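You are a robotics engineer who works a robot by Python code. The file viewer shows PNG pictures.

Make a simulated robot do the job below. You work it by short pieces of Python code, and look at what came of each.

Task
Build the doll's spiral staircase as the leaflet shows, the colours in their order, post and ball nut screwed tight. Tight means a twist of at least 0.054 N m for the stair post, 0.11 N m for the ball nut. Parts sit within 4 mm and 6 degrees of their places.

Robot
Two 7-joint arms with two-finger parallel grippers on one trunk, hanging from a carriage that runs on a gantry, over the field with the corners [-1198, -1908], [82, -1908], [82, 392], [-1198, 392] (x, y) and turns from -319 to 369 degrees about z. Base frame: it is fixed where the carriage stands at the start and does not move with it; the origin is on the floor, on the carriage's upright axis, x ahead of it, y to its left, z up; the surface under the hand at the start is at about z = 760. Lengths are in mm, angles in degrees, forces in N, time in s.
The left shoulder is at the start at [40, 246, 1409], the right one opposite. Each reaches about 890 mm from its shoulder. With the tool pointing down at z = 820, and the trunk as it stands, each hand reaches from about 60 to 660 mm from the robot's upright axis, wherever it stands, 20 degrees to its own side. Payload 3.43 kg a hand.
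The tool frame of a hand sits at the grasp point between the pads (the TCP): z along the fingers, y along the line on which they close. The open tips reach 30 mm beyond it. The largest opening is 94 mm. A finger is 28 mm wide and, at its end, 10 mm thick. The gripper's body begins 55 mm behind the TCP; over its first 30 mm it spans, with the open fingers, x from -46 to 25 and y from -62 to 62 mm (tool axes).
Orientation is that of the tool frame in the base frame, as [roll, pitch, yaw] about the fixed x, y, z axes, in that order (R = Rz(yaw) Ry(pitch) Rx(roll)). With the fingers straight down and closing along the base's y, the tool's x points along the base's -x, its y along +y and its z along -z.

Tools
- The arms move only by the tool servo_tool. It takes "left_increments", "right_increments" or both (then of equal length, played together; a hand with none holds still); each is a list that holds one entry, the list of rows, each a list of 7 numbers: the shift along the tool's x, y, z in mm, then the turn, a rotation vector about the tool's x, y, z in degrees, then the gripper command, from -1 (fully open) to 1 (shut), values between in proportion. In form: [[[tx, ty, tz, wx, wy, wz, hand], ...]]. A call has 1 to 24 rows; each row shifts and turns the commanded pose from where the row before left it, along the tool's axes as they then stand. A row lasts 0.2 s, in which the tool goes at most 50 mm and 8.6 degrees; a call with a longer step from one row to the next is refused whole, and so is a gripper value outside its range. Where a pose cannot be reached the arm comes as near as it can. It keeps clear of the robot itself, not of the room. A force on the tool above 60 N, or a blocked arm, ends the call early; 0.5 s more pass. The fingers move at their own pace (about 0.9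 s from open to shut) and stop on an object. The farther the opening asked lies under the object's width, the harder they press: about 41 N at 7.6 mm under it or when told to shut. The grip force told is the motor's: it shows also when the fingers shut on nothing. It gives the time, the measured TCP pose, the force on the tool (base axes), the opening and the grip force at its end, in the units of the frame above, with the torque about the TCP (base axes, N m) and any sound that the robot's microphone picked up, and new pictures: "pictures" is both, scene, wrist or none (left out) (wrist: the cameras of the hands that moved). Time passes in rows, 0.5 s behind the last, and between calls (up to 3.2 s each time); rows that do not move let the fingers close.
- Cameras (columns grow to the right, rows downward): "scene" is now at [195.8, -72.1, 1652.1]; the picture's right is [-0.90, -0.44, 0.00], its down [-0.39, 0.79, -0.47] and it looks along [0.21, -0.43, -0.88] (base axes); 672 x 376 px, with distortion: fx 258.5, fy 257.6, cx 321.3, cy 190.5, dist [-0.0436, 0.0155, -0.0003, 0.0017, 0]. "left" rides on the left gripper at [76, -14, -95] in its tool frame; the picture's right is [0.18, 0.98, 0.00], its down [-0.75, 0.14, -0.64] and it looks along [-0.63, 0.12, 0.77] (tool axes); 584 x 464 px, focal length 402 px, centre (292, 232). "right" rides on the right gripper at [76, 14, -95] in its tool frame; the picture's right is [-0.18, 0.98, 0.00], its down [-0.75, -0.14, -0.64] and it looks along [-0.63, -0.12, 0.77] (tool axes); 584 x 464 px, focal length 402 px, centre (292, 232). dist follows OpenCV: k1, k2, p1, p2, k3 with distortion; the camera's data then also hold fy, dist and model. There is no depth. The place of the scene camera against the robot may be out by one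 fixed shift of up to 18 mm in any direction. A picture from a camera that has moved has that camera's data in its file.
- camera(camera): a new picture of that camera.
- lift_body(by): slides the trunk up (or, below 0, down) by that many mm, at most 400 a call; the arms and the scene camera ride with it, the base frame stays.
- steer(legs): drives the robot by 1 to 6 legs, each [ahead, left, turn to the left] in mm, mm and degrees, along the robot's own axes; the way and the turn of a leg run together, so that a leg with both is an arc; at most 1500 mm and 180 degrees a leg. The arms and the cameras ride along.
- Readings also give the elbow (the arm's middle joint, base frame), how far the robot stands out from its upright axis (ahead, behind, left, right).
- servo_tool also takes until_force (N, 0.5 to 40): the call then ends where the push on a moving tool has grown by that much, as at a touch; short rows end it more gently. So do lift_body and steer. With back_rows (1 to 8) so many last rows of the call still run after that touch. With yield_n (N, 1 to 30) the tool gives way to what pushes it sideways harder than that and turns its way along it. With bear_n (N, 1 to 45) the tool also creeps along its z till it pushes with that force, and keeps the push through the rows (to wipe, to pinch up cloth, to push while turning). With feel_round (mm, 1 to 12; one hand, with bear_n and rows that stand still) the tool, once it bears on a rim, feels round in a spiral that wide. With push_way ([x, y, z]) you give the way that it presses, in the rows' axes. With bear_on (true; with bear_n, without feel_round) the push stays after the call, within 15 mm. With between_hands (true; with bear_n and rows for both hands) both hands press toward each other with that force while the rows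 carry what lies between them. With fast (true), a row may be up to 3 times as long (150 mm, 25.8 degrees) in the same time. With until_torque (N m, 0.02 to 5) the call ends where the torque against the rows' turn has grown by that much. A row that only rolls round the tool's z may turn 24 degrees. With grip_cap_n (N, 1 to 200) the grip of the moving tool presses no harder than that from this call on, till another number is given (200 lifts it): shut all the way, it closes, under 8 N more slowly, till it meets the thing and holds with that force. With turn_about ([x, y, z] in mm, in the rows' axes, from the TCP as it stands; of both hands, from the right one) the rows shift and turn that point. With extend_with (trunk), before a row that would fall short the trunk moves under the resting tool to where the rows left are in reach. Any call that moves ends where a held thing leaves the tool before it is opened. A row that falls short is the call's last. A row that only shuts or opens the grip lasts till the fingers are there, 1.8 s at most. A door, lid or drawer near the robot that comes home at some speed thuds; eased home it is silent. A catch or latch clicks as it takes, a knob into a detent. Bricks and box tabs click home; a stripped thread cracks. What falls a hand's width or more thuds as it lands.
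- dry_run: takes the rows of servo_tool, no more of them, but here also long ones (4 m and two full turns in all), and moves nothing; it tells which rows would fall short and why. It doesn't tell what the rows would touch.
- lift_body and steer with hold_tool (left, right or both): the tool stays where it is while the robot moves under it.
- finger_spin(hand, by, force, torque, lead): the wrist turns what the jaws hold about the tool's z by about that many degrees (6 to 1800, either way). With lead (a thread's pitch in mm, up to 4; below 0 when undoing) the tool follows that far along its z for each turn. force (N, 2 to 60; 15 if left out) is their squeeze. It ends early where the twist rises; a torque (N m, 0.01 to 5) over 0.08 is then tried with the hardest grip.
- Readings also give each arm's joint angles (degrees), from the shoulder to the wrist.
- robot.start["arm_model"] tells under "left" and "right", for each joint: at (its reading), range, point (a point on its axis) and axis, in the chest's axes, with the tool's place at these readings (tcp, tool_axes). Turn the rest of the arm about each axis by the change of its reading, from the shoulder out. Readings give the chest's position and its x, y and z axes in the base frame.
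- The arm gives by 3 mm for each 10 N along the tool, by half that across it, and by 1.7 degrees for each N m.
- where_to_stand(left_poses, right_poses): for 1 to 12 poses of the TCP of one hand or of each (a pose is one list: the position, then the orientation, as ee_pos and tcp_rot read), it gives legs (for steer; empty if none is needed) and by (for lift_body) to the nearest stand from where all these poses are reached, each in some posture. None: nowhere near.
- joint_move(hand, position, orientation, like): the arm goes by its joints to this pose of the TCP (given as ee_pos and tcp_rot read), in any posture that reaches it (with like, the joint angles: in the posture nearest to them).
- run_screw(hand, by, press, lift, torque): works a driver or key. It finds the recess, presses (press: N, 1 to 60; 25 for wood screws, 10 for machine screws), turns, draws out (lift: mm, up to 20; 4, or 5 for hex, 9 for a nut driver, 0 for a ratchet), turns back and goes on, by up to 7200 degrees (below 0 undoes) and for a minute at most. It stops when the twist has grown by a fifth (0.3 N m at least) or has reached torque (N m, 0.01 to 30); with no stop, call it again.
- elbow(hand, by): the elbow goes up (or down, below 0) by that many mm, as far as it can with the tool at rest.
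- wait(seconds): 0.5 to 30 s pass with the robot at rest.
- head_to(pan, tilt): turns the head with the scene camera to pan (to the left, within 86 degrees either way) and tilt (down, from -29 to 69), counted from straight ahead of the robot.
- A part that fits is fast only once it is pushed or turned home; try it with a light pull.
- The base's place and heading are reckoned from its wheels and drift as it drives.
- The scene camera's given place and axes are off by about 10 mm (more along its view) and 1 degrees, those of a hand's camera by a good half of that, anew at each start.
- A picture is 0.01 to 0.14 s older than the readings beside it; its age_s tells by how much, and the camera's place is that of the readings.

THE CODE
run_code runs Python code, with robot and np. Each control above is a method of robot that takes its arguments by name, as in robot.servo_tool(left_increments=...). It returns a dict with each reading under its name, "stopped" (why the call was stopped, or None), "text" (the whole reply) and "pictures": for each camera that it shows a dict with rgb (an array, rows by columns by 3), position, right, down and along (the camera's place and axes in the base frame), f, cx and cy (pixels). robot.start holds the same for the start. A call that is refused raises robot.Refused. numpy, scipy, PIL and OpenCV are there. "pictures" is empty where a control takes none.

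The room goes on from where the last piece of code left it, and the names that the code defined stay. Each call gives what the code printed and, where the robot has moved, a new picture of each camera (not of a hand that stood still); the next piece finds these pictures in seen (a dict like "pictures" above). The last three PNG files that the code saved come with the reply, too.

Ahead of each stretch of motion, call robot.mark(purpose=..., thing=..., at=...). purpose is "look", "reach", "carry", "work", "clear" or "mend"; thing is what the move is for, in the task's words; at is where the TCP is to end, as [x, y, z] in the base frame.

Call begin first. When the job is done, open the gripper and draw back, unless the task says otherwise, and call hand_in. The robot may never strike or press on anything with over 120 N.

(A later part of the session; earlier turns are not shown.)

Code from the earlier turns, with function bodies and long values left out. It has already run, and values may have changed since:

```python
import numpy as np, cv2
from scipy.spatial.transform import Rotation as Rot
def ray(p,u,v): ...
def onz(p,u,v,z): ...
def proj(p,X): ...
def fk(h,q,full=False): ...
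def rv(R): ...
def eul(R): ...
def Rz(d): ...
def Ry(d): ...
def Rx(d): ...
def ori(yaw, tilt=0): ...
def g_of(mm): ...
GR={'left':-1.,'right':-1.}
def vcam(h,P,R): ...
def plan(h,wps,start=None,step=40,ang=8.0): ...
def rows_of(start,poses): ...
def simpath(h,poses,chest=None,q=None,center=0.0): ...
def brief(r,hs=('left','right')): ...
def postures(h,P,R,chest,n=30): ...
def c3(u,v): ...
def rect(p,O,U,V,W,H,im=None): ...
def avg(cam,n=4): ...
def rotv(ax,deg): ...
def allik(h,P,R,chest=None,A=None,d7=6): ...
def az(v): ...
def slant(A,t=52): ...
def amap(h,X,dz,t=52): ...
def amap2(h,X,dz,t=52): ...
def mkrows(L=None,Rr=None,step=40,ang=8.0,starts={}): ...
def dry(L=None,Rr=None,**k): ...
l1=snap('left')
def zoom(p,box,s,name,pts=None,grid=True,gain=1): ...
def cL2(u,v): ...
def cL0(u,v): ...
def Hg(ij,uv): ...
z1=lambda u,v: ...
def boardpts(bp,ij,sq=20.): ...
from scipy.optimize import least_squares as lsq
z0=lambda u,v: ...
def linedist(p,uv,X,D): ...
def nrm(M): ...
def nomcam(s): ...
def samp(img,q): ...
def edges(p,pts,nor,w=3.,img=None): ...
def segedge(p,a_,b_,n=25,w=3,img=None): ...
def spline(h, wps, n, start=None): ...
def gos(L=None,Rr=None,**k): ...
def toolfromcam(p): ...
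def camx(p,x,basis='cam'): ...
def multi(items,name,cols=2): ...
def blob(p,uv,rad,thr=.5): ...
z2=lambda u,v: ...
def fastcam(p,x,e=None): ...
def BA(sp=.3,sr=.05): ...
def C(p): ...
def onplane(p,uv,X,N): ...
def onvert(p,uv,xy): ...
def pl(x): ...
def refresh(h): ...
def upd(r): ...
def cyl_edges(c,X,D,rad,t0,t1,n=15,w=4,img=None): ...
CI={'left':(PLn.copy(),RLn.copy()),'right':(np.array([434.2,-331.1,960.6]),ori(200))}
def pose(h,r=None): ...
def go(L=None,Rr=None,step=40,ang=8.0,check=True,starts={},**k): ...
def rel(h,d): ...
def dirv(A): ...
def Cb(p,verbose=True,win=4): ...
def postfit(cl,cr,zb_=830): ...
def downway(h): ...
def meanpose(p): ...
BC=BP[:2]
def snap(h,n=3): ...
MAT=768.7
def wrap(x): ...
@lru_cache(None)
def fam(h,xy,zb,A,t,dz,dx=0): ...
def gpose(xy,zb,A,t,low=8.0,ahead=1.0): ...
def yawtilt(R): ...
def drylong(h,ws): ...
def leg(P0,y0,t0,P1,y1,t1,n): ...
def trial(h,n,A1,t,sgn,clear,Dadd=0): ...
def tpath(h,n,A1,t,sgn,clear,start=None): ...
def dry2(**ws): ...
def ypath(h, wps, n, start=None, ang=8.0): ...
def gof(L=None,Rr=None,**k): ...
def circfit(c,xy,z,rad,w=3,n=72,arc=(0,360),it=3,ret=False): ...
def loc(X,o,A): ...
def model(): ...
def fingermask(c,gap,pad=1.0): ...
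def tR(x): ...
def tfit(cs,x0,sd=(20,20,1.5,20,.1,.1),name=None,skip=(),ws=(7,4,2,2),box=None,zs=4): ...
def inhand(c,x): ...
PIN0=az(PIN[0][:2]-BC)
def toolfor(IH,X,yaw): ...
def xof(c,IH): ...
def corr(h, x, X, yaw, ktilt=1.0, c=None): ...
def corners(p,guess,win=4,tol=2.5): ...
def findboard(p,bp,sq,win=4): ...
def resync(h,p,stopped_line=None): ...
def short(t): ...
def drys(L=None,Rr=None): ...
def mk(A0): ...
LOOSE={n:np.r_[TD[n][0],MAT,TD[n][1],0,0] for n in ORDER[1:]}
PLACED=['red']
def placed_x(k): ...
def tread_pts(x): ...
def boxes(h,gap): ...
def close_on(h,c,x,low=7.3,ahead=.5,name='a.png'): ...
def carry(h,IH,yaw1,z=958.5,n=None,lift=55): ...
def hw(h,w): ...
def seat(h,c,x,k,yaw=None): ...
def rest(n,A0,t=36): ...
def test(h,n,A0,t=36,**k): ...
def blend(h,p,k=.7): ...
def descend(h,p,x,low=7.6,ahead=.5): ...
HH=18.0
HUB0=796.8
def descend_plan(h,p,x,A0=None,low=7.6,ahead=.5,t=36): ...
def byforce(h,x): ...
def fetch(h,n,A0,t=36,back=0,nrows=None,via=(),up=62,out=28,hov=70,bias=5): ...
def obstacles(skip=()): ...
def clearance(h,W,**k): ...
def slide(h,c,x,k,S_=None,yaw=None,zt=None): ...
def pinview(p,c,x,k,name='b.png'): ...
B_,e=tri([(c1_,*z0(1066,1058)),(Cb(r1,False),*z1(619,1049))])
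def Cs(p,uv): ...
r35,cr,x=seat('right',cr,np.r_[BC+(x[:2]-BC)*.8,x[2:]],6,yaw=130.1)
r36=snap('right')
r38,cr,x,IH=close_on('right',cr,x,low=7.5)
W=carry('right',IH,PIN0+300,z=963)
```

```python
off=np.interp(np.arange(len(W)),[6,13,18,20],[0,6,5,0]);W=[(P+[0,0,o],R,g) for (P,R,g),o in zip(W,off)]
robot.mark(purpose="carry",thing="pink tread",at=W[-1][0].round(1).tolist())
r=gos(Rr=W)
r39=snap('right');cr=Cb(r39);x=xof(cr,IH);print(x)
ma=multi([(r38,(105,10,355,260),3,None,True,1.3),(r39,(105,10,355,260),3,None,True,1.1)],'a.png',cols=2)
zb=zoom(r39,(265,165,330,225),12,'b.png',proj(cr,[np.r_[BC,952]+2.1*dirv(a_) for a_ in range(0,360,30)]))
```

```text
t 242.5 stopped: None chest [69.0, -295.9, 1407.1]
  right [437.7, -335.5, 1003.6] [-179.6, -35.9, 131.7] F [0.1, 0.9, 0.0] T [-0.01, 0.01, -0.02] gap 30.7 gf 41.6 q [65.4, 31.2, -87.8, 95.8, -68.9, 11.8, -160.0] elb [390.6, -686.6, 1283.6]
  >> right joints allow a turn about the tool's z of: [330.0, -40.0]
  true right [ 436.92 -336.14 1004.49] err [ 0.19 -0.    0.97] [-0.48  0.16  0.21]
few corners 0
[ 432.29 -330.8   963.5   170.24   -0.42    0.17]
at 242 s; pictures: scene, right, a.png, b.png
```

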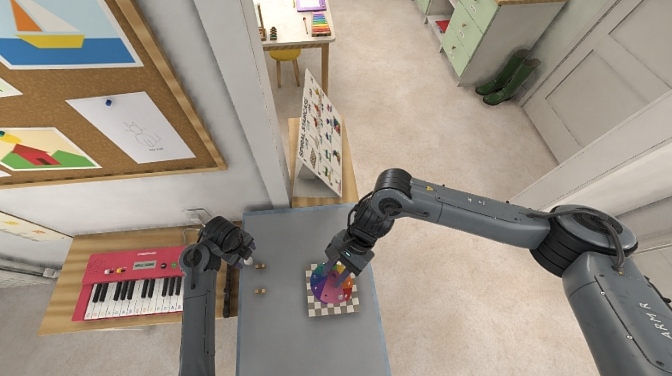

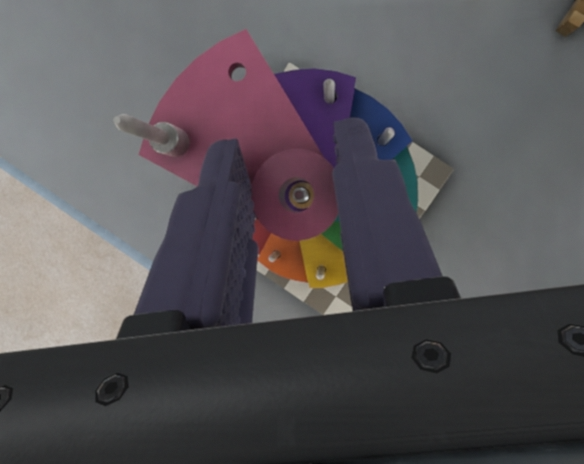

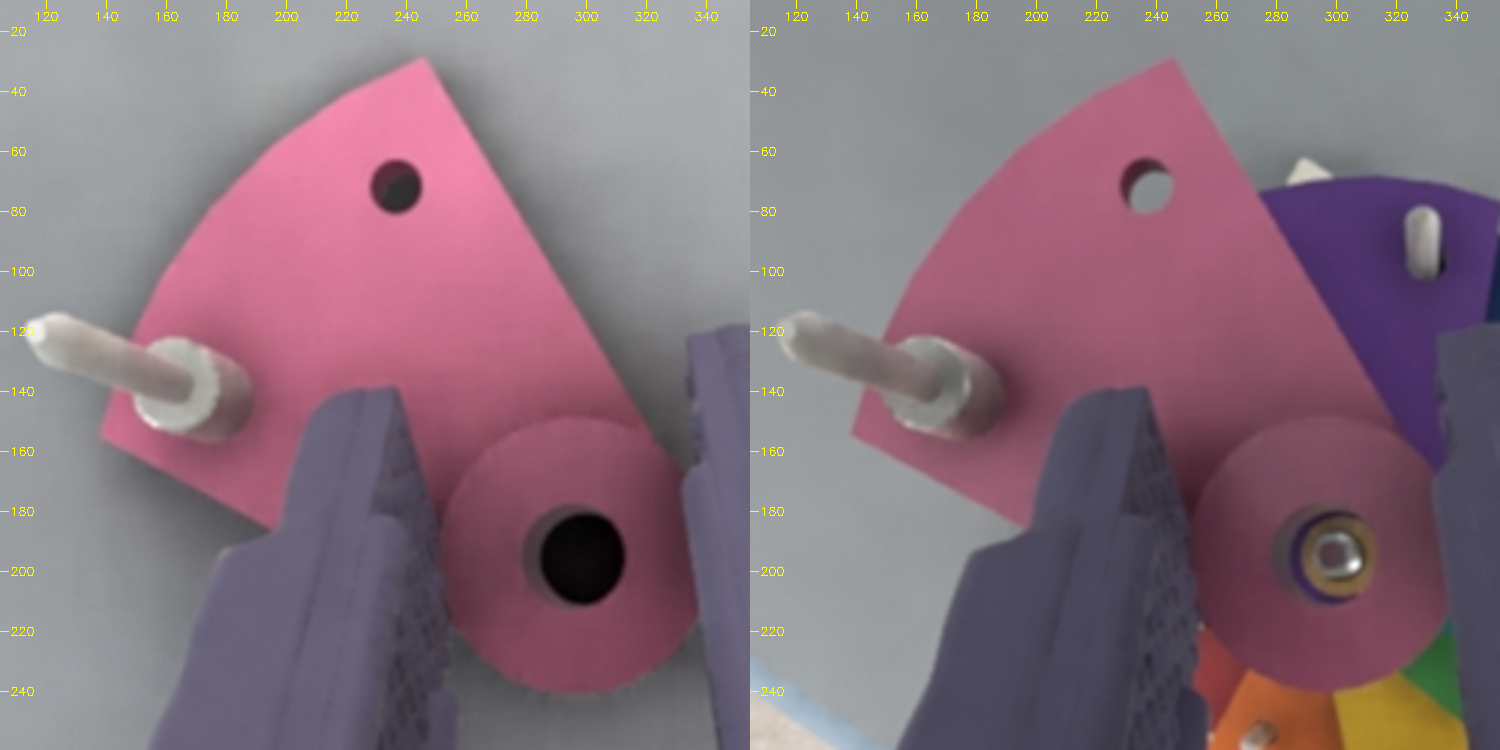

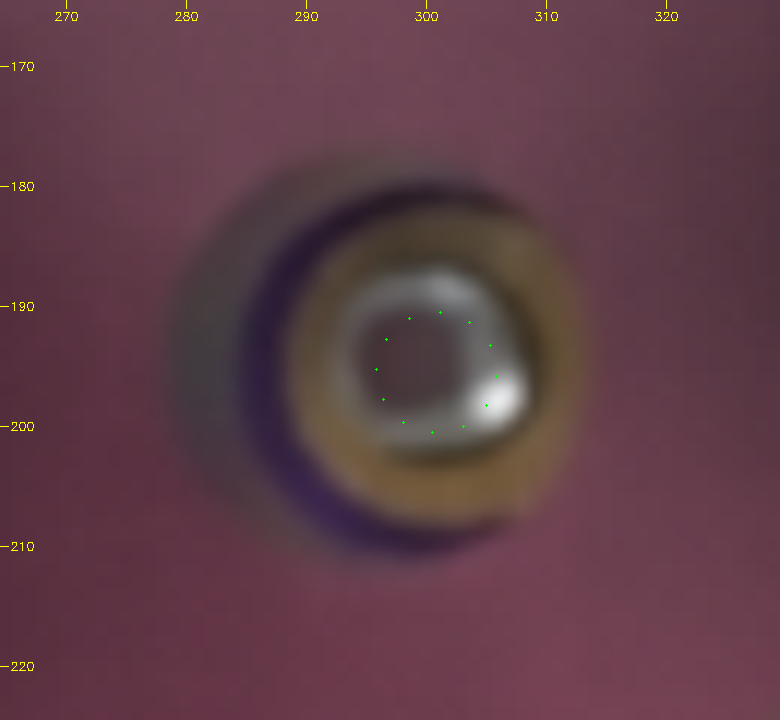

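```python
cr=Cs(r39,zb(412,359));x=xof(cr,IH);print(x)
hp=az(onz(cr,356,78,HUB0+HH*6+5)[:2]-BC)+29.2;print('purple heading',hp)
zt=HUB0+HH*7-2;P1,R1=corr('right',x,np.r_[x[:2]+(BC-x[:2])*.85,zt],(hp+130)/2+40,ktilt=.7,c=cr)
r=go(Rr=[(P1+[0,0,958-zt],R1,1,1),(P1+[0,0,948-zt],R1,1,4),(P1+[0,0,940-zt],R1,1,1),(P1+[0,0,933-zt],R1,1,3),(P1+[0,0,6],R1,1,1),(P1,R1,1,4)],until_force=6)
r40=snap('right');cr=C(r40);x=xof(cr,IH);print(x,zt+2)
if r['stopped']: CI['right']=(P1+[0,0,x[2]-zt],R1)
```

```text
stud shift [0.96 0.08 0.  ]
[ 433.26 -330.72  963.5   170.24   -0.42    0.17]
purple heading 129.5649931335059
t 246.2 stopped: stopped in row 14 (right hand): the force on the tool changed by as much as was asked; the commanded pose now lies on the row's line, as far along as the tool got chest [71.3, -296.9, 1409.4]
  right [437.1, -335.2, 964.0] [179.9, -35.9, 131.3] F [1.8, -2.3, 0.2] T [-0.09, -0.02, 0.0] gap 30.7 gf 40.7 q [62.2, 29.9, -90.0, 91.3, -65.5, 10.3, -163.9] elb [387.8, -681.5, 1262.5]
  >> right joints allow a turn about the tool's z of: [340.0, -10.0]
  >> stopped in row 14 (right hand): the force on the tool changed by as much as was asked; the commanded pose now lies on the row's line, as far along as the tool got
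  true right [ 436.53 -334.63  963.47] err [1.12 1.82 2.66] [-0.38  0.06 -0.  ]
[ 432.05 -329.6   923.19  169.56   -0.08   -0.09] 922.8
at 246 s; pictures: scene, right
```

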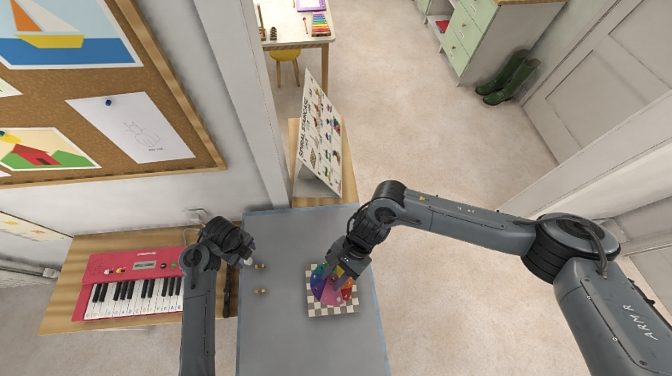

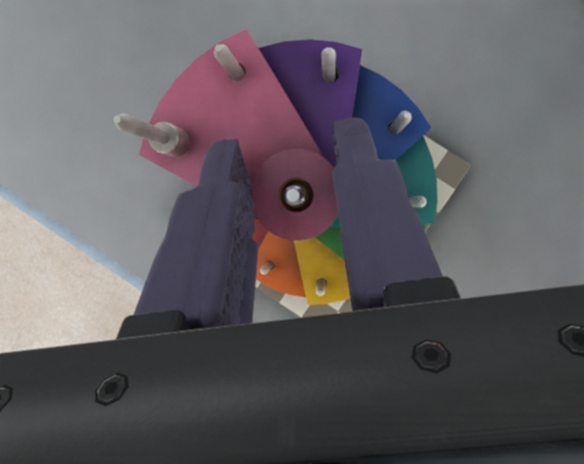

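```python
PLACED.append('pink');blend('right',r40,.6)
def sph_outline(c,B,rad,n=90):
    v=B-c['position'];d=np.linalg.norm(v);v/=d;e1=np.cross(v,c['down']);e1/=np.linalg.norm(e1);e2=np.cross(v,e1);a_=np.linspace(0,2*np.pi,n,endpoint=False)
    return proj(c,B-v*rad**2/d+rad*np.sqrt(1-rad**2/d**2)*(np.outer(np.cos(a_),e1)+np.outer(np.sin(a_),e2)))
def sphfit(cs,B,rad=14.,sd=(5,5,5,.3),w=(5,2.5,2)):
    x0=np.r_[B,rad];x=x0.copy()
    for ww in w:
        obs=[]
        for c,gap in cs:
            p0=sph_outline(c,x[:3],x[3]);N=p0-p0.mean(0);N/=np.linalg.norm(N,axis=1)[:,None];e,g=edges(c,p0,N,ww);m=fingermask(c,gap);ii=np.clip(p0.round().astype(int),0,[583,463])
            e=e[(g>6)&(m[ii[:,1],ii[:,0]]==0)];obs.append((c['position'],np.array([ray(c,*uv)[1] for uv in e])))
        f=lambda x:np.concatenate([np.linalg.norm(np.cross(D,x[:3]-o),axis=1)-x[3] for o,D in obs])
        sc=.15 if ww<3 else .6
        x=lsq(lambda x:np.r_[np.sign(f(x))*np.sqrt(np.log1p((f(x)/sc)**2))*.5,(x-x0)/np.array(sd)],x).x
    print('ball',x,'inl',(abs(f(x))<.25).sum(),len(f(x)));return x
l33=snap('left');cl=C(l33);blend('left',l33,.8)
xs=sphfit([(cl,58.4),(C(l1),60)],B_,14.1,sd=(5,5,1,.3))
xs=sphfit([(cl,58.4)],xs[:3],xs[3],sd=(5,5,.3,.3))
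za=zoom(l33,(240,45,345,205),7,'a.png',np.vstack([sph_outline(cl,xs[:3],xs[3]),proj(cl,[np.r_[xs[:2],MAT]+10.5*dirv(a_) for a_ in range(0,360,10)])]))
P0,R0_=CI['right'];y0,t0=yawtilt(R0_);Pa=P0-50*R0_[:,2]+[0,0,3]
Po=np.r_[BC,975]+140*dirv(-52)
Rw=[(P0,R0_,g_of(40))]+ypath('right',[(Pa,y0,t0,g_of(42)),(Po,y0-3,-82,g_of(70))],10,start=(P0,y0,t0,g_of(40)))
clearance('right',Rw);print(drys(Rr=Rw),proj(vcam('right',*Rw[-1][:2]),[[*BC,941],[*BC,955],[*BC,980]]))
for A_,t_ in ((128,82),(110,85),(100,88)): print(allik('right',np.r_[BC,975]+140*dirv(A_+180),slant(A_,t_))[:2,:8],proj(vcam('right',np.r_[BC,975]+140*dirv(A_+180),slant(A_,t_)),[[*BC,941],[*BC,955],[*BC,980]]).tolist())
```

```text
ball [542.25 -61.91 791.17  14.14] inl 115 174
ball [542.21 -61.83 791.18  14.14] inl 83 88
right close: {('post', 'tip+1'): (9.8, 1), ('post', 'tip-1'): (9.0, 1), ('purple', 'tip+1'): (8.4, 1), ('purple', 'tip-1'): (8.3, 1), ('pink', 'tip+1'): (0.0, 1), ('pink', 'fing+1'): (11.1, 1), ('pink', 'tip-1'): (0.0, 1), ('pink', 'fing-1'): (10.6, 1)}
every row is in reach [[297.47  93.15]
 [293.3   70.97]
 [284.85  26.07]]
[[  64.01   25.65 -125.97   47.05   18.78   93.9  -123.     21.03]
 [  65.08   25.66 -126.32   47.99   12.19   93.41 -129.     20.68]] [[296.55617533074553, 93.31271921124991], [292.3434642464614, 71.1547280869249], [283.8112308836004, 26.276940993896858]]
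[[  60.44   43.59 -114.39   70.3    -1.87   75.43 -141.     31.  ]
 [  61.21   43.25 -117.57   70.2     6.2    75.41 -135.     29.43]] [[298.7264629354704, 105.81296941747041], [294.6485206118085, 83.9887548111908], [286.4605283575006, 40.1684930297275]]
[[  52.89   51.04 -109.52   78.63    8.88   68.04 -135.     37.  ]
 [  54.99   50.14 -114.77   78.11   17.67   67.71 -129.     32.23]] [[300.82137754269223, 118.08994570793217], [296.8667206763797, 96.55522082768957], [288.99345007893936, 53.68204068711367]]
at 246 s; pictures: scene, a.png
```

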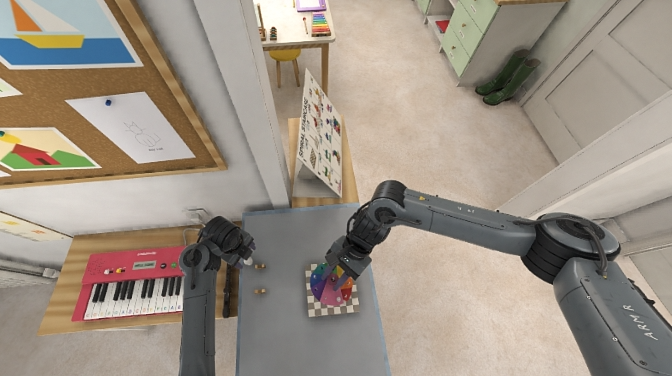

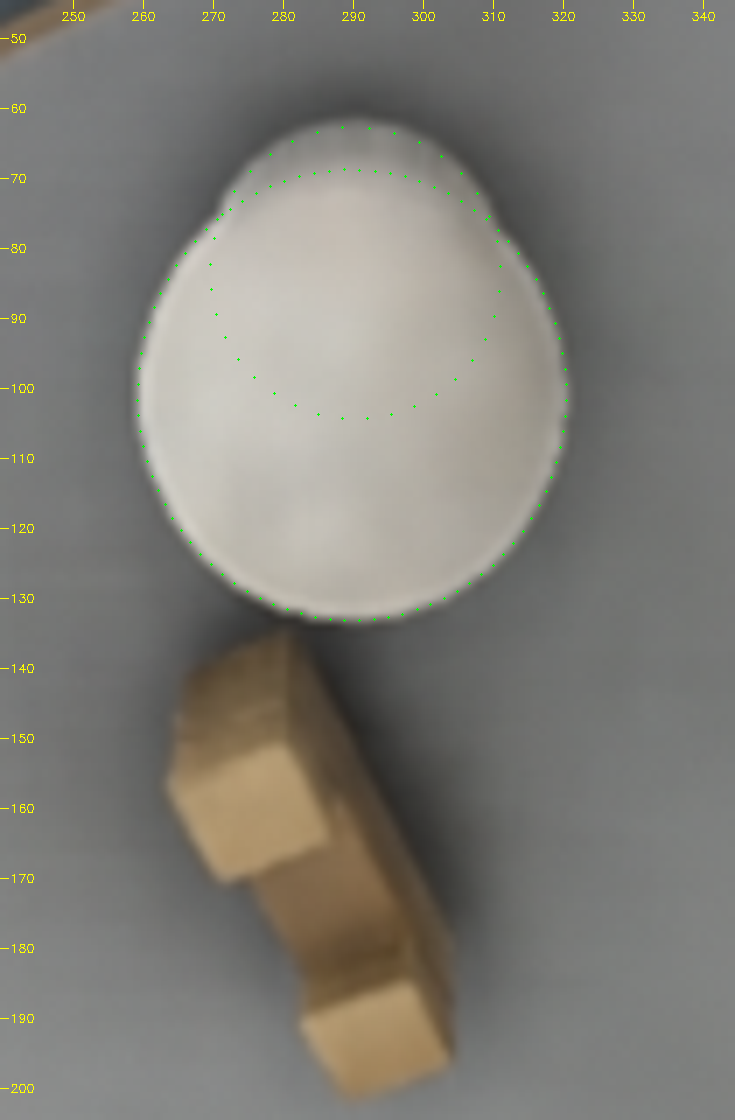

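```python
Po=np.r_[BC,966]+138*dirv(-56)
Rw=[(P0,R0_,g_of(40))]+ypath('right',[(Pa,y0,t0,g_of(42)),(Po,y0+wrap(304-y0),-80,g_of(70))],10,start=(P0,y0,t0,g_of(40)));clearance('right',Rw)
Pg=np.r_[xs[:2],809.3]+CI['left'][0]-cl['TP'];Rg=Rot.from_rotvec(rv(ori(235)@cl['TR'].T)*.6).as_matrix()@CI['left'][1]
Ld=plan('left',[(Pg+[0,0,40],Rg,g_of(44),3),(Pg+[0,0,8],Rg,g_of(38),2),(Pg,Rg,g_of(38),2)])
robot.mark(purpose="reach",thing="ball nut",at=Pg.round(1).tolist())
r=gos([(*CI['left'],GR['left'])]*(len(Rw)-len(Ld))+Ld,Rw)
l34=snap('left');cl=C(l34);r41=snap('right')
xs2=sphfit([(cl,38)],xs[:3],xs[3],sd=(3,3,.6,.05));print('ball in tool',cl['TR'].T@(xs2[:3]-cl['TP']),np.degrees(cl['TR'][:2,2]))
za=zoom(l34,(220,90,370,260),6,'a.png',np.vstack([sph_outline(cl,xs2[:3],xs2[3]),proj(cl,[np.r_[xs2[:2],MAT]+11*dirv(a_) for a_ in range(0,360,10)])]))
```

```text
right close: {('post', 'tip+1'): (9.8, 1), ('post', 'tip-1'): (9.0, 1), ('purple', 'tip+1'): (8.4, 1), ('purple', 'tip-1'): (8.3, 1), ('pink', 'tip+1'): (0.0, 1), ('pink', 'fing+1'): (11.1, 1), ('pink', 'tip-1'): (0.0, 1), ('pink', 'fing-1'): (10.6, 1)}
t 249.3 stopped: None chest [71.1, -296.5, 1409.4]
  left [540.9, -60.4, 809.8] [-179.7, 0.0, 54.8] F [0.1, -0.1, 0.3] T [-0.02, 0.0, 0.01] gap 37.5 gf 0.1 q [11.4, 5.7, -2.6, 70.7, -37.3, -80.2, -87.4] elb [205.6, -15.8, 1084.4]
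  right [508.3, -443.6, 965.0] [-180.0, -79.8, 124.2] F [0.5, -0.4, 0.7] T [0.01, -0.01, 0.03] gap 69.3 gf 0.1 q [67.4, 25.7, -122.0, 50.5, -35.3, 87.4, -170.8] elb [397.5, -661.2, 1270.8]
  >> left joints allow a turn about the tool's z of: [200.0, -190.0]
  >> right joints allow a turn about the tool's z of: [310.0, -90.0]
  true left [542.98 -61.62 810.54] err [ 1.13 -0.69  0.82] [ 0.18  0.32 -0.3 ]
  true right [ 508.38 -444.19  964.86] err [-0.64  1.01 -1.14] [-0.12 -0.07  0.09]
ball [543.05 -62.3  791.62  14.16] inl 69 73
ball in tool [-0.4   1.75 18.54] [-0.27  0.14]
at 249 s; pictures: scene, right, left, a.png
```

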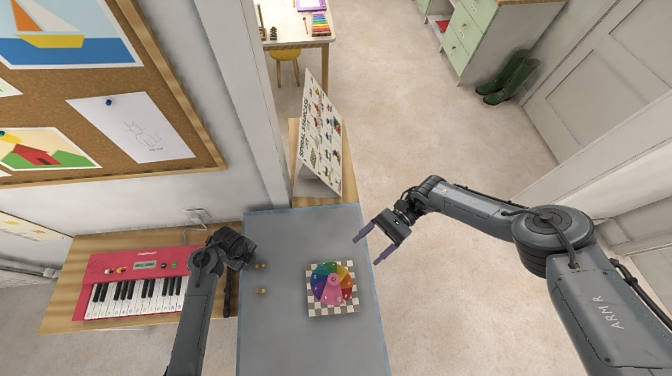

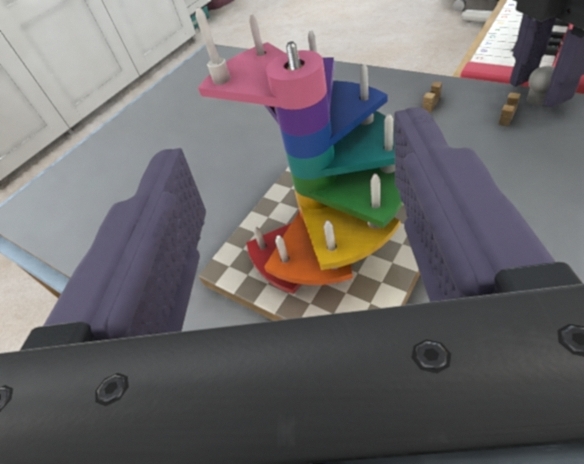

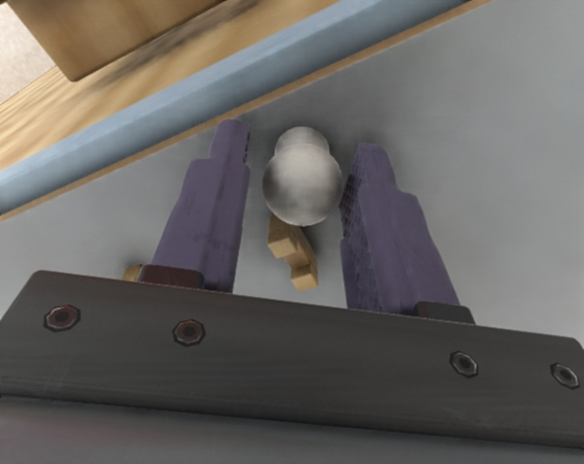

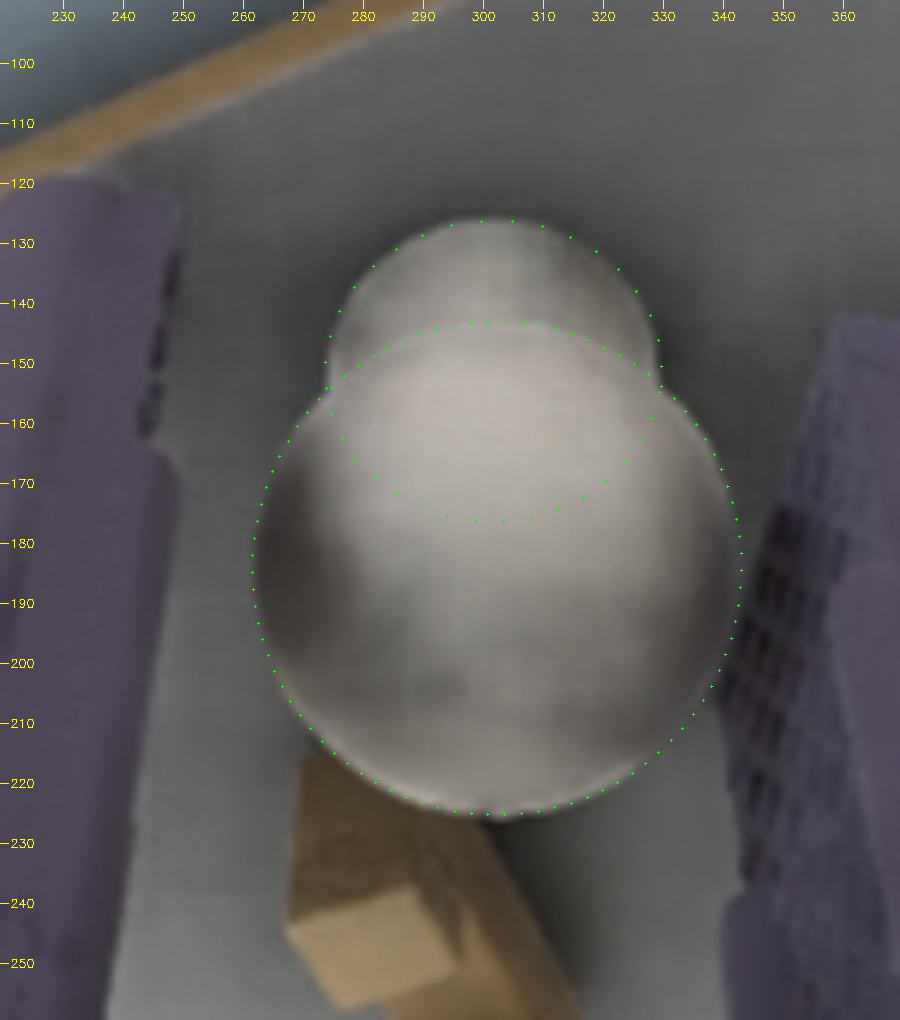

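```python
r=go(L=[(rel('left',cl['TR']@[-.35,1.5,0]),None,g_of(34),2)],check=False)
l35=snap('left');cl=C(l35)
xs2=sphfit([(cl,34)],xs2[:3],xs[3],sd=(3,3,.6,.05));bt=cl['TR'].T@(xs2[:3]-cl['TP']);print('ball in tool',bt)
if abs(bt[1])<.6 and abs(bt[0])<1:
    r=go(L=[(None,None,1.0,1)],check=False)
    l36=snap('left');cl=C(l36)
    xs2=sphfit([(cl,27)],xs2[:3],xs[3],sd=(3,3,.6,.05));bt=cl['TR'].T@(xs2[:3]-cl['TP']);print('ball in tool',bt)
    ma=multi([(l35,(240,110,360,240),5),(l36,(240,110,360,240),5,np.vstack([sph_outline(cl,xs2[:3],xs2[3]),proj(cl,[xs2[:3]-[0,0,22.9]+11*dirv(a_) for a_ in range(0,360,10)])]))],'a.png')
```

```text
t 250.5 stopped: None chest [71.0, -296.6, 1409.3]
  left [542.7, -61.9, 808.8] [-179.7, 0.0, 54.8] F [0.5, 0.9, 0.0] T [0.01, -0.02, 0.0] gap 34.4 gf 0.2 q [11.7, 5.6, -2.8, 70.4, -37.2, -80.1, -87.3] elb [207.7, -17.7, 1083.7]
  >> left joints allow a turn about the tool's z of: [200.0, -180.0]
  true left [542.28 -62.48 809.68] err [-0.6  -0.4  -0.04] [ 0.23  0.31 -0.41]
ball [542.13 -61.42 791.42  14.12] inl 59 69
ball in tool [ 0.43 -0.64 17.83]
at 250 s; pictures: scene, left
```

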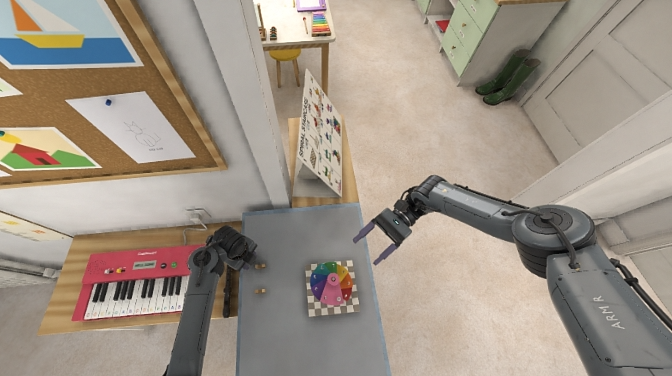

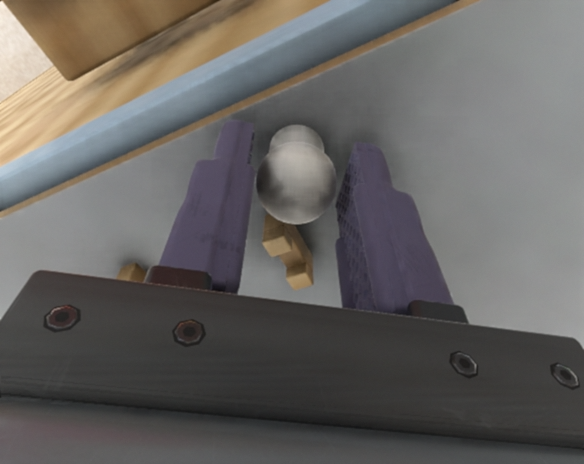

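```python
r=go(L=[(None,None,1.0,1)],check=False)
l36=snap('left');cl=C(l36)
xs2=sphfit([(cl,27)],xs2[:3],xs[3],sd=(3,3,.6,.05));bt=cl['TR'].T@(xs2[:3]-cl['TP']);print('ball in tool',bt)
def neckfit(c,B,Hn=22.8):
    A_=az(c['position']-B);x=B[:2].copy()
    for it in range(3):
        U=np.array([dirv(a_) for a_ in np.linspace(A_-70,A_+70,40)]);p0=proj(c,np.r_[x,B[2]-Hn]+10.9*U);T=np.gradient(p0,axis=0);T/=np.linalg.norm(T,axis=1)[:,None]
        e,g=edges(c,p0,np.c_[-T[:,1],T[:,0]],4 if it==0 else 2);X=np.array([onz(c,*uv,B[2]-Hn)[:2] for uv in e[g>5]])
        x=lsq(lambda x:np.linalg.norm(X-x,axis=1)-10.9,x,loss='cauchy',f_scale=.15).x
    print('neck',x,'lean deg',np.degrees((B[:2]-x)/Hn));return np.r_[x,B[2]-Hn]
N_=neckfit(cl,xs2[:3]);nt=cl['TR'].T@(N_-cl['TP']);print(nt)
ma=multi([(l35,(240,110,360,240),5),(l36,(240,110,360,240),5,np.vstack([sph_outline(cl,xs2[:3],xs2[3]),proj(cl,[N_+10.9*dirv(a_) for a_ in range(0,360,10)])]))],'a.png')
```

```text
t 251.2 stopped: None chest [71.1, -296.6, 1409.3]
  left [542.7, -61.9, 808.7] [-179.7, 0.0, 54.8] F [-0.5, -0.7, 0.3] T [-0.01, -0.01, 0.0] gap 25.4 gf 40.9 q [11.7, 5.6, -2.9, 70.4, -37.2, -80.1, -87.3] elb [207.7, -17.7, 1083.7]
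  >> left joints allow a turn about the tool's z of: [200.0, -180.0]
  true left [542.26 -62.47 809.67] err [-0.61 -0.39 -0.04] [ 0.24  0.32 -0.41]
ball [542.65 -61.89 791.47  14.14] inl 42 44
ball in tool [ 0.35  0.07 17.72]
neck [542.65 -61.94] lean deg [0.01 0.13]
[ 0.31  0.22 40.52]
at 251 s; pictures: scene, left, a.png
```

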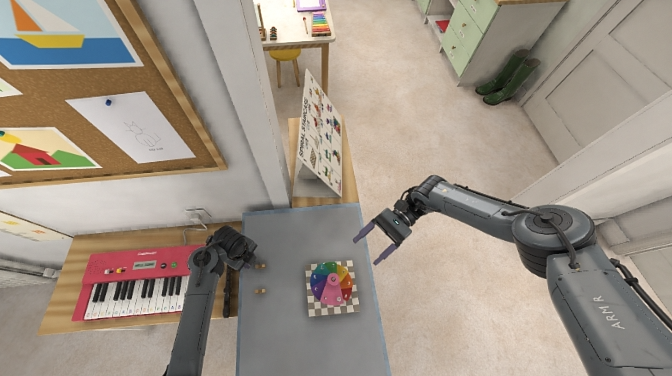

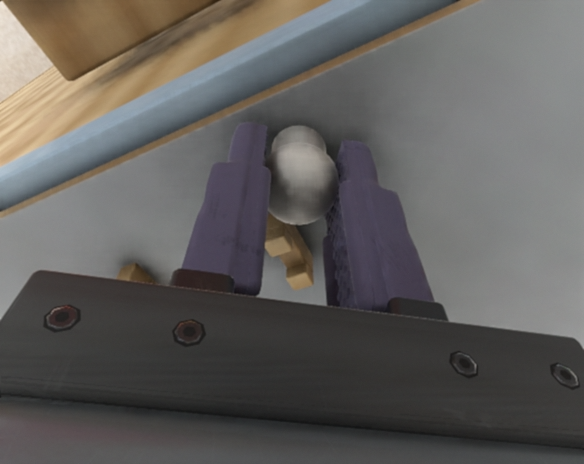

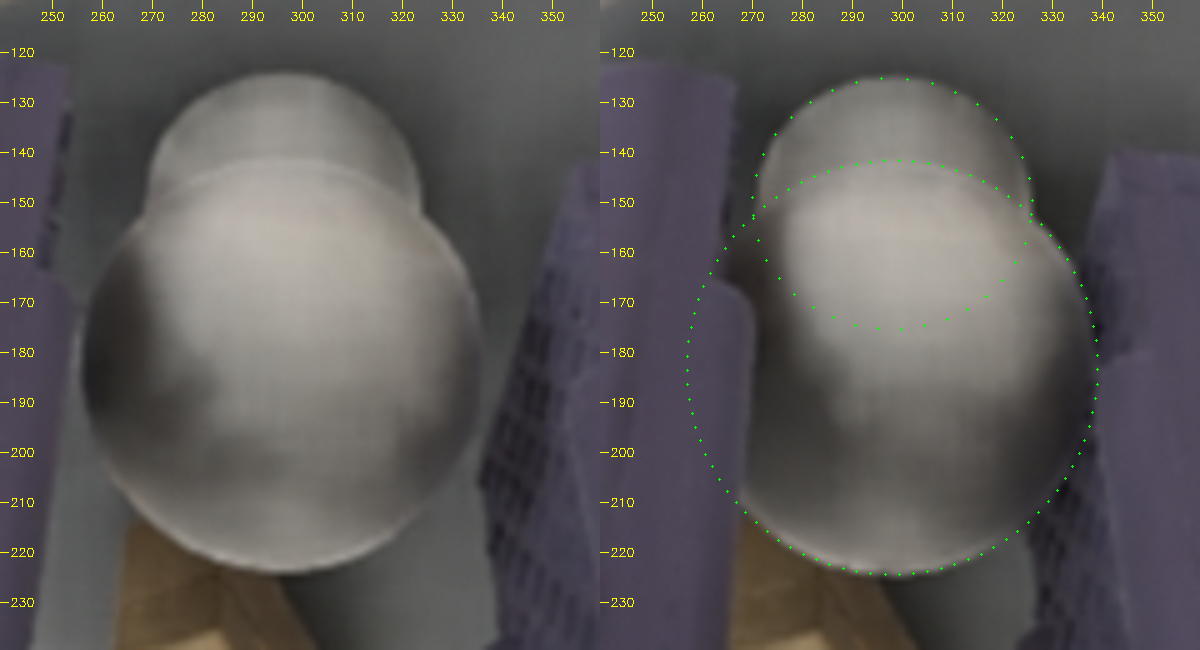

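```python
blend('left',l36,.5)
P0,R0_=CI['left'];y0,t0=yawtilt(R0_);P1=np.r_[BC,1001]
W=[(P0+[0,0,dz],R0_,1.) for dz in (1.5,5,13)]+[(P,R0_,1.) for P,_,_ in ypath('left',[(P0+[0,0,55],y0,0,1),((468,-243,1008),y0,0,1),(P1,y0,0,1)],16,start=(P0+[0,0,13],y0,0,1))]
clearance('left',W,skip=('ball',),thr=40)
robot.mark(purpose="carry",thing="ball nut",at=P1.round(1).tolist())
r=gos(W)
l37=snap('left');r42=snap('right');cl=Cb(l37);cr=Cb(r42)
print(cl['TP']+cl['TR']@nt)
ma=multi([(l36,(240,80,360,240),5),(l37,(240,80,360,240),5,np.vstack([proj(cl,[np.r_[BC,z]+rr*dirv(a_) for a_ in range(0,360,10)]) for z,rr in ((940.8,16),(952,2.1))]))],'a.png')
zb=zoom(r42,(230,0,350,110),9,'b.png',np.vstack([proj(cr,[np.r_[BC,z]+rr*dirv(a_) for a_ in range(0,360,10)]) for z,rr in ((940.8,16),(952,2.1))]+[proj(cr,[cl['TP']+cl['TR']@nt+10.9*dirv(a_) for a_ in range(0,360,10)])]))
```

```text
left close: {('post', 'tip+1'): (22.7, 19), ('purple', 'tip-1'): (27.5, 19), ('pink', 'tip+1'): (30.3, 19), ('post', 'tip-1'): (22.6, 19), ('pink', 'tip-1'): (22.2, 19), ('blue', 'tip-1'): (38.9, 19), ('pink', 'fing-1'): (30.4, 19)}
t 255.5 stopped: None chest [71.1, -296.5, 1409.6]
  left [430.4, -328.8, 1002.2] [-179.9, 0.0, 54.8] F [0.2, 0.1, -0.6] T [0.0, -0.04, 0.01] gap 25.3 gf 40.9 q [5.2, -7.6, -38.3, 104.1, -6.8, -113.2, -80.5] elb [164.0, -113.3, 1078.4]
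  >> left joints allow a turn about the tool's z of: [20.0, -40.0]
  true left [ 432.01 -330.2  1000.44] err [ 0.16  0.6  -0.56] [ 0.21  0.03 -0.27]
few corners 0
right 3 corners; pose corr [-1.37 -1.38  0.12 -0.11  0.06  0.02] rms 0.05
[ 431.53 -329.31  960.8 ]
at 255 s; pictures: scene, left, a.png, b.png
```

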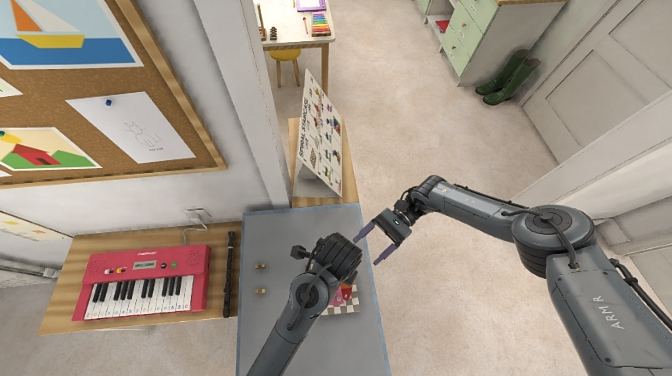

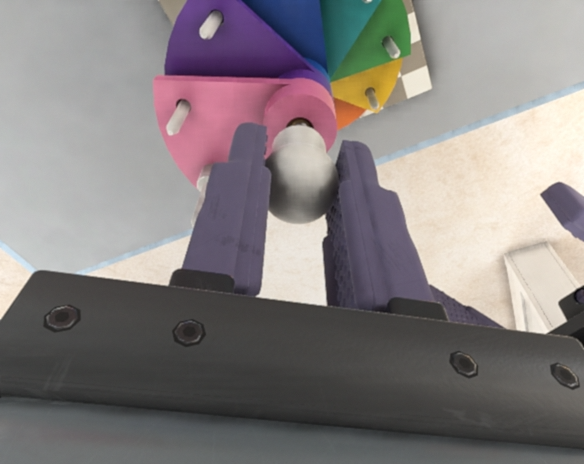

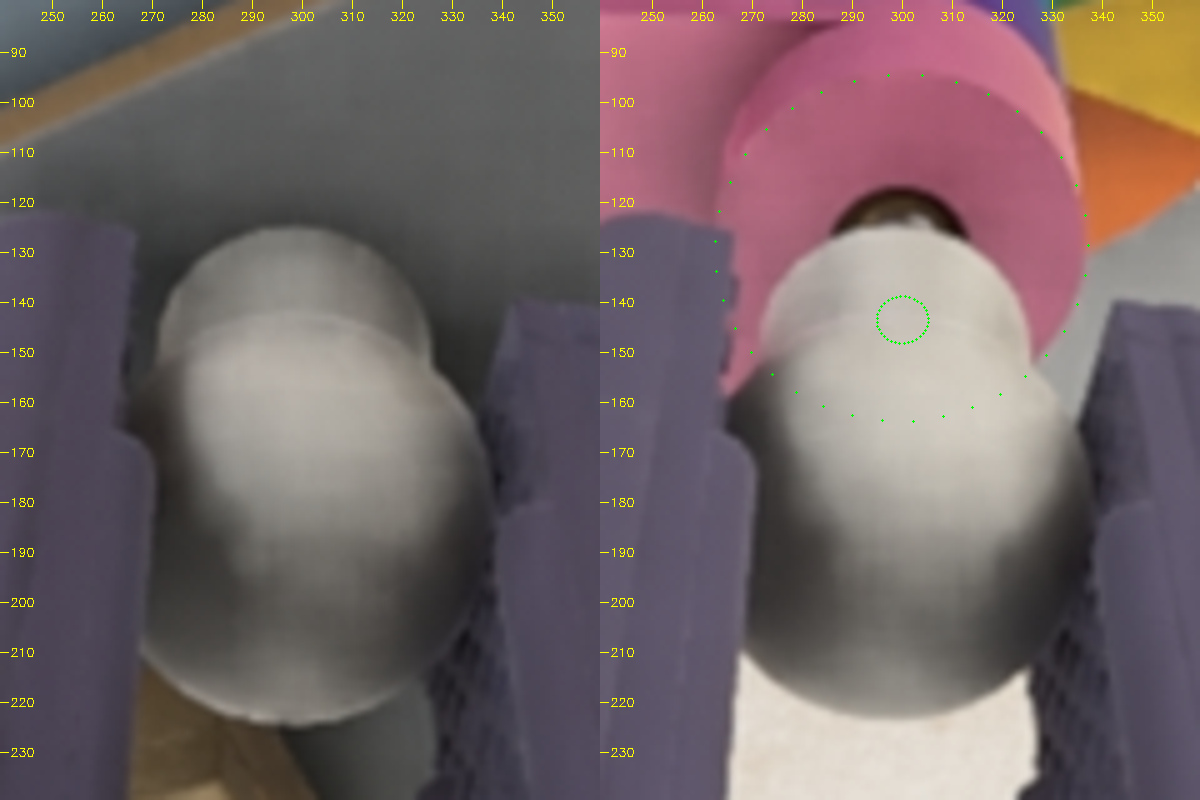

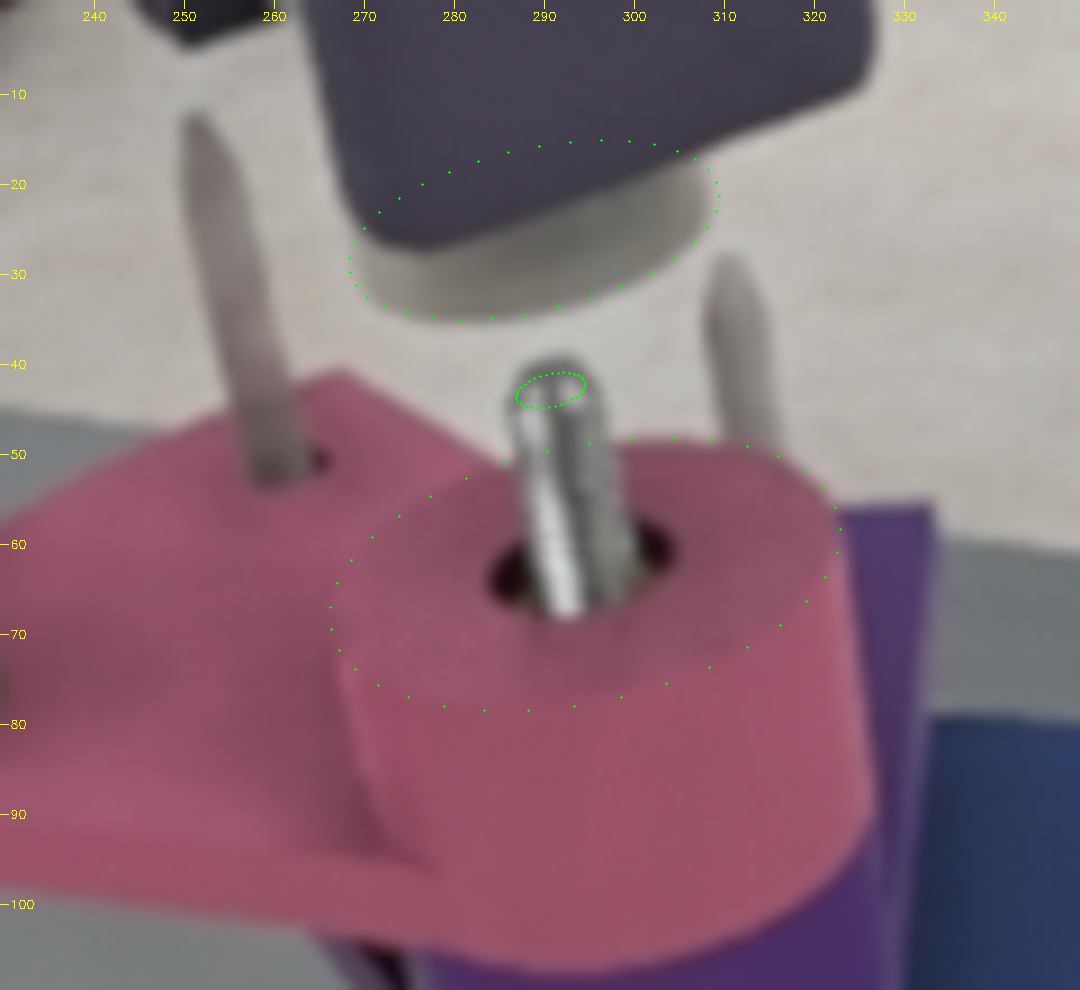

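```python
import inspect
am=robot.start['arm_model']['left']
print(am if not isinstance(am,dict) else {k:(v if k!='joints' else [(j['at'],j['range']) for j in v]) for k,v in am.items()})
P0=np.array([432.1,-332.2,981.])
print(dry2(left=[(P0,ori(235))]))
for y in (255,275,215,190,160,120):
    print(y,dry2(left=[(P0,ori(235)),(P0,ori(y))]))
pl=snap('left');pr=snap('right')
multi([(pl,(150,100,450,400),2),(pr,(200,0,400,140),4)],'a.png')
```

```text
{'at': [32.63, -13.9, -32.38, 74.3, 20.16, -110.02, 15.33], 'range': [[-66.0, 170.0], [-23.0, 147.0], [-147.0, 147.0], [2.0, 144.0], [-84.0, 84.0], [-115.0, 115.0], [-172.0, 172.0]], 'point': [[40.0, 173.2, 0.0], [40.0, 246.2, 0.0], [93.2, 221.8, -83.1], [237.4, 148.6, -259.3], [462.7, -14.3, -197.8], [533.5, -33.7, -171.0], [533.5, -33.7, -226.0]], 'axis': [[0.0, -1.0, 0.0], [0.8422, 0.0, 0.5392], [-0.5234, 0.2402, 0.8175], [-0.5604, -0.8198, -0.118], [-0.3302, 0.0905, 0.9396], [-0.2643, -0.9644, 0.0], [0.0, 0.0, 1.0]], 'slides': [False, False, False, False, False, False, False], 'tcp': [533.5, -33.7, -361.0], 'tool_axes': [[-1.0, 0.0, 0.0], [0.0, 1.0, 0.0], [0.0, 0.0, -1.0]]}
every row is in reach
255 every row is in reach
275 every row is in reach
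215 every row is in reach
190 every row is in reach
160 every row is in reach
120 left hand would fall short: row 2 (row 2: the arm would meet the robot's body; short by 1.0 mm and 17.0 degrees; other posture ok)
at 255 s; pictures: scene, a.png
```

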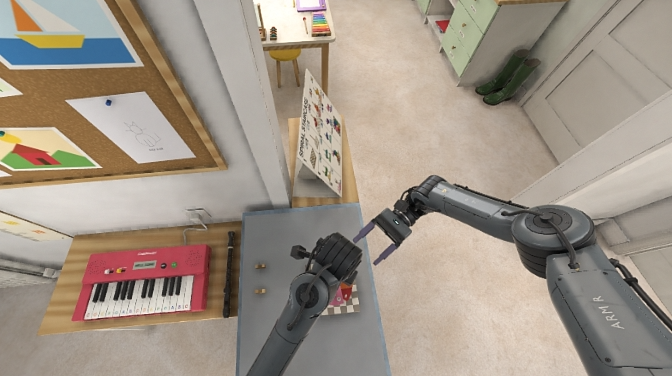

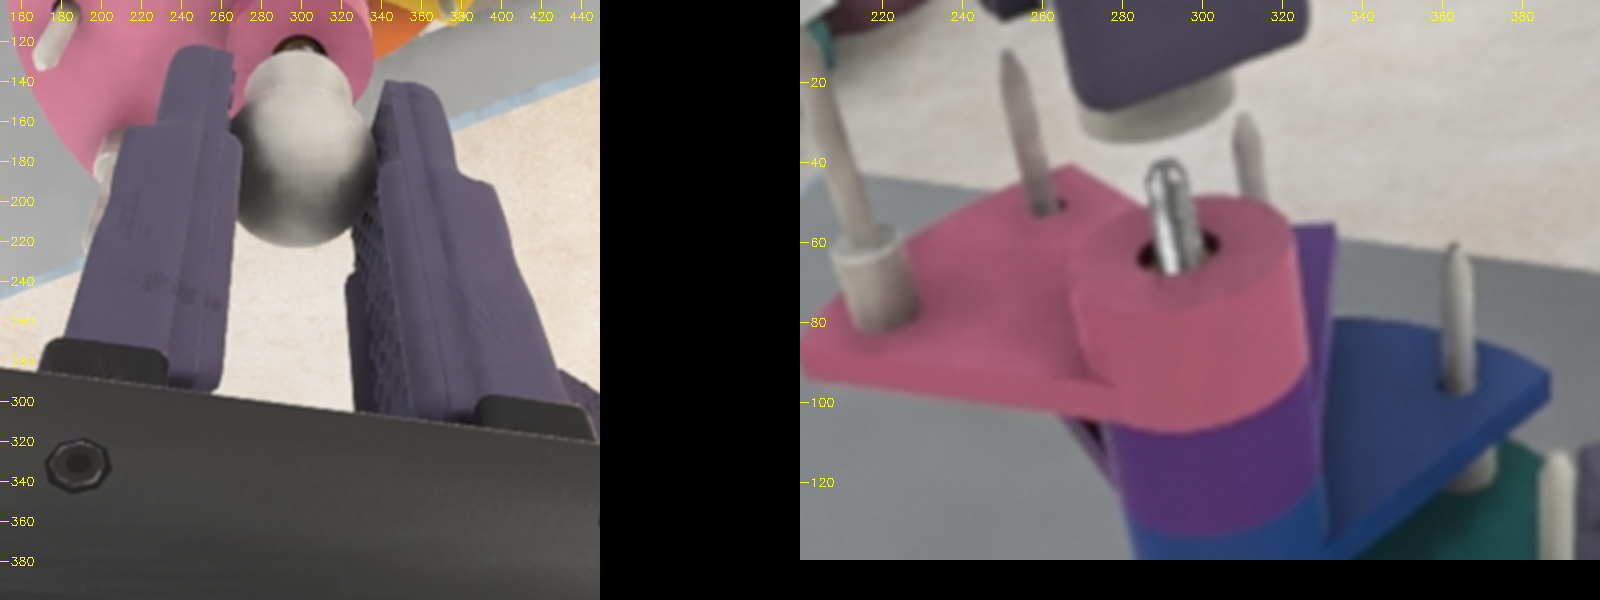

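```python
robot.mark(purpose='carry',thing='ball nut',at=[431.8,-331.0,984.0])
r=go(L=[(rel('left',(.4,-1.4,-5)),None,None,2),(rel('left',(.4,-1.4,-20)),None,None,8)],until_force=4)
pl=snap('left');pr=snap('right');print(pl['T'][0],pl['T'][0]+pl['T'][1]@nt)
multi([(pl,(150,60,450,360),2),(pr,(200,0,400,140),4)],'a.png')
```

```text
t 257.2 stopped: stopped in row 6 (left hand): the force on the tool changed by as much as was asked; the commanded pose now lies on the row's line, as far along as the tool got chest [71.1, -296.6, 1409.6]
  left [432.7, -332.9, 993.1] [-179.9, 0.0, 54.8] F [-1.0, -0.4, 0.2] T [0.0, -0.02, -0.01] gap 25.3 gf 41.1 q [5.3, -7.6, -38.5, 102.8, -6.9, -112.0, -80.2] elb [164.0, -113.3, 1078.4]
  >> left joints allow a turn about the tool's z of: [20.0, -40.0]
  >> stopped in row 6 (left hand): the force on the tool changed by as much as was asked; the commanded pose now lies on the row's line, as far along as the tool got
  true left [ 431.8  -333.89  994.41] err [-0.45 -1.69 13.41] [ 0.18  0.08 -0.38]
[ 432.25 -333.39  993.75] [ 432.56 -333.21  953.24]
at 257 s; pictures: scene, left, a.png
```

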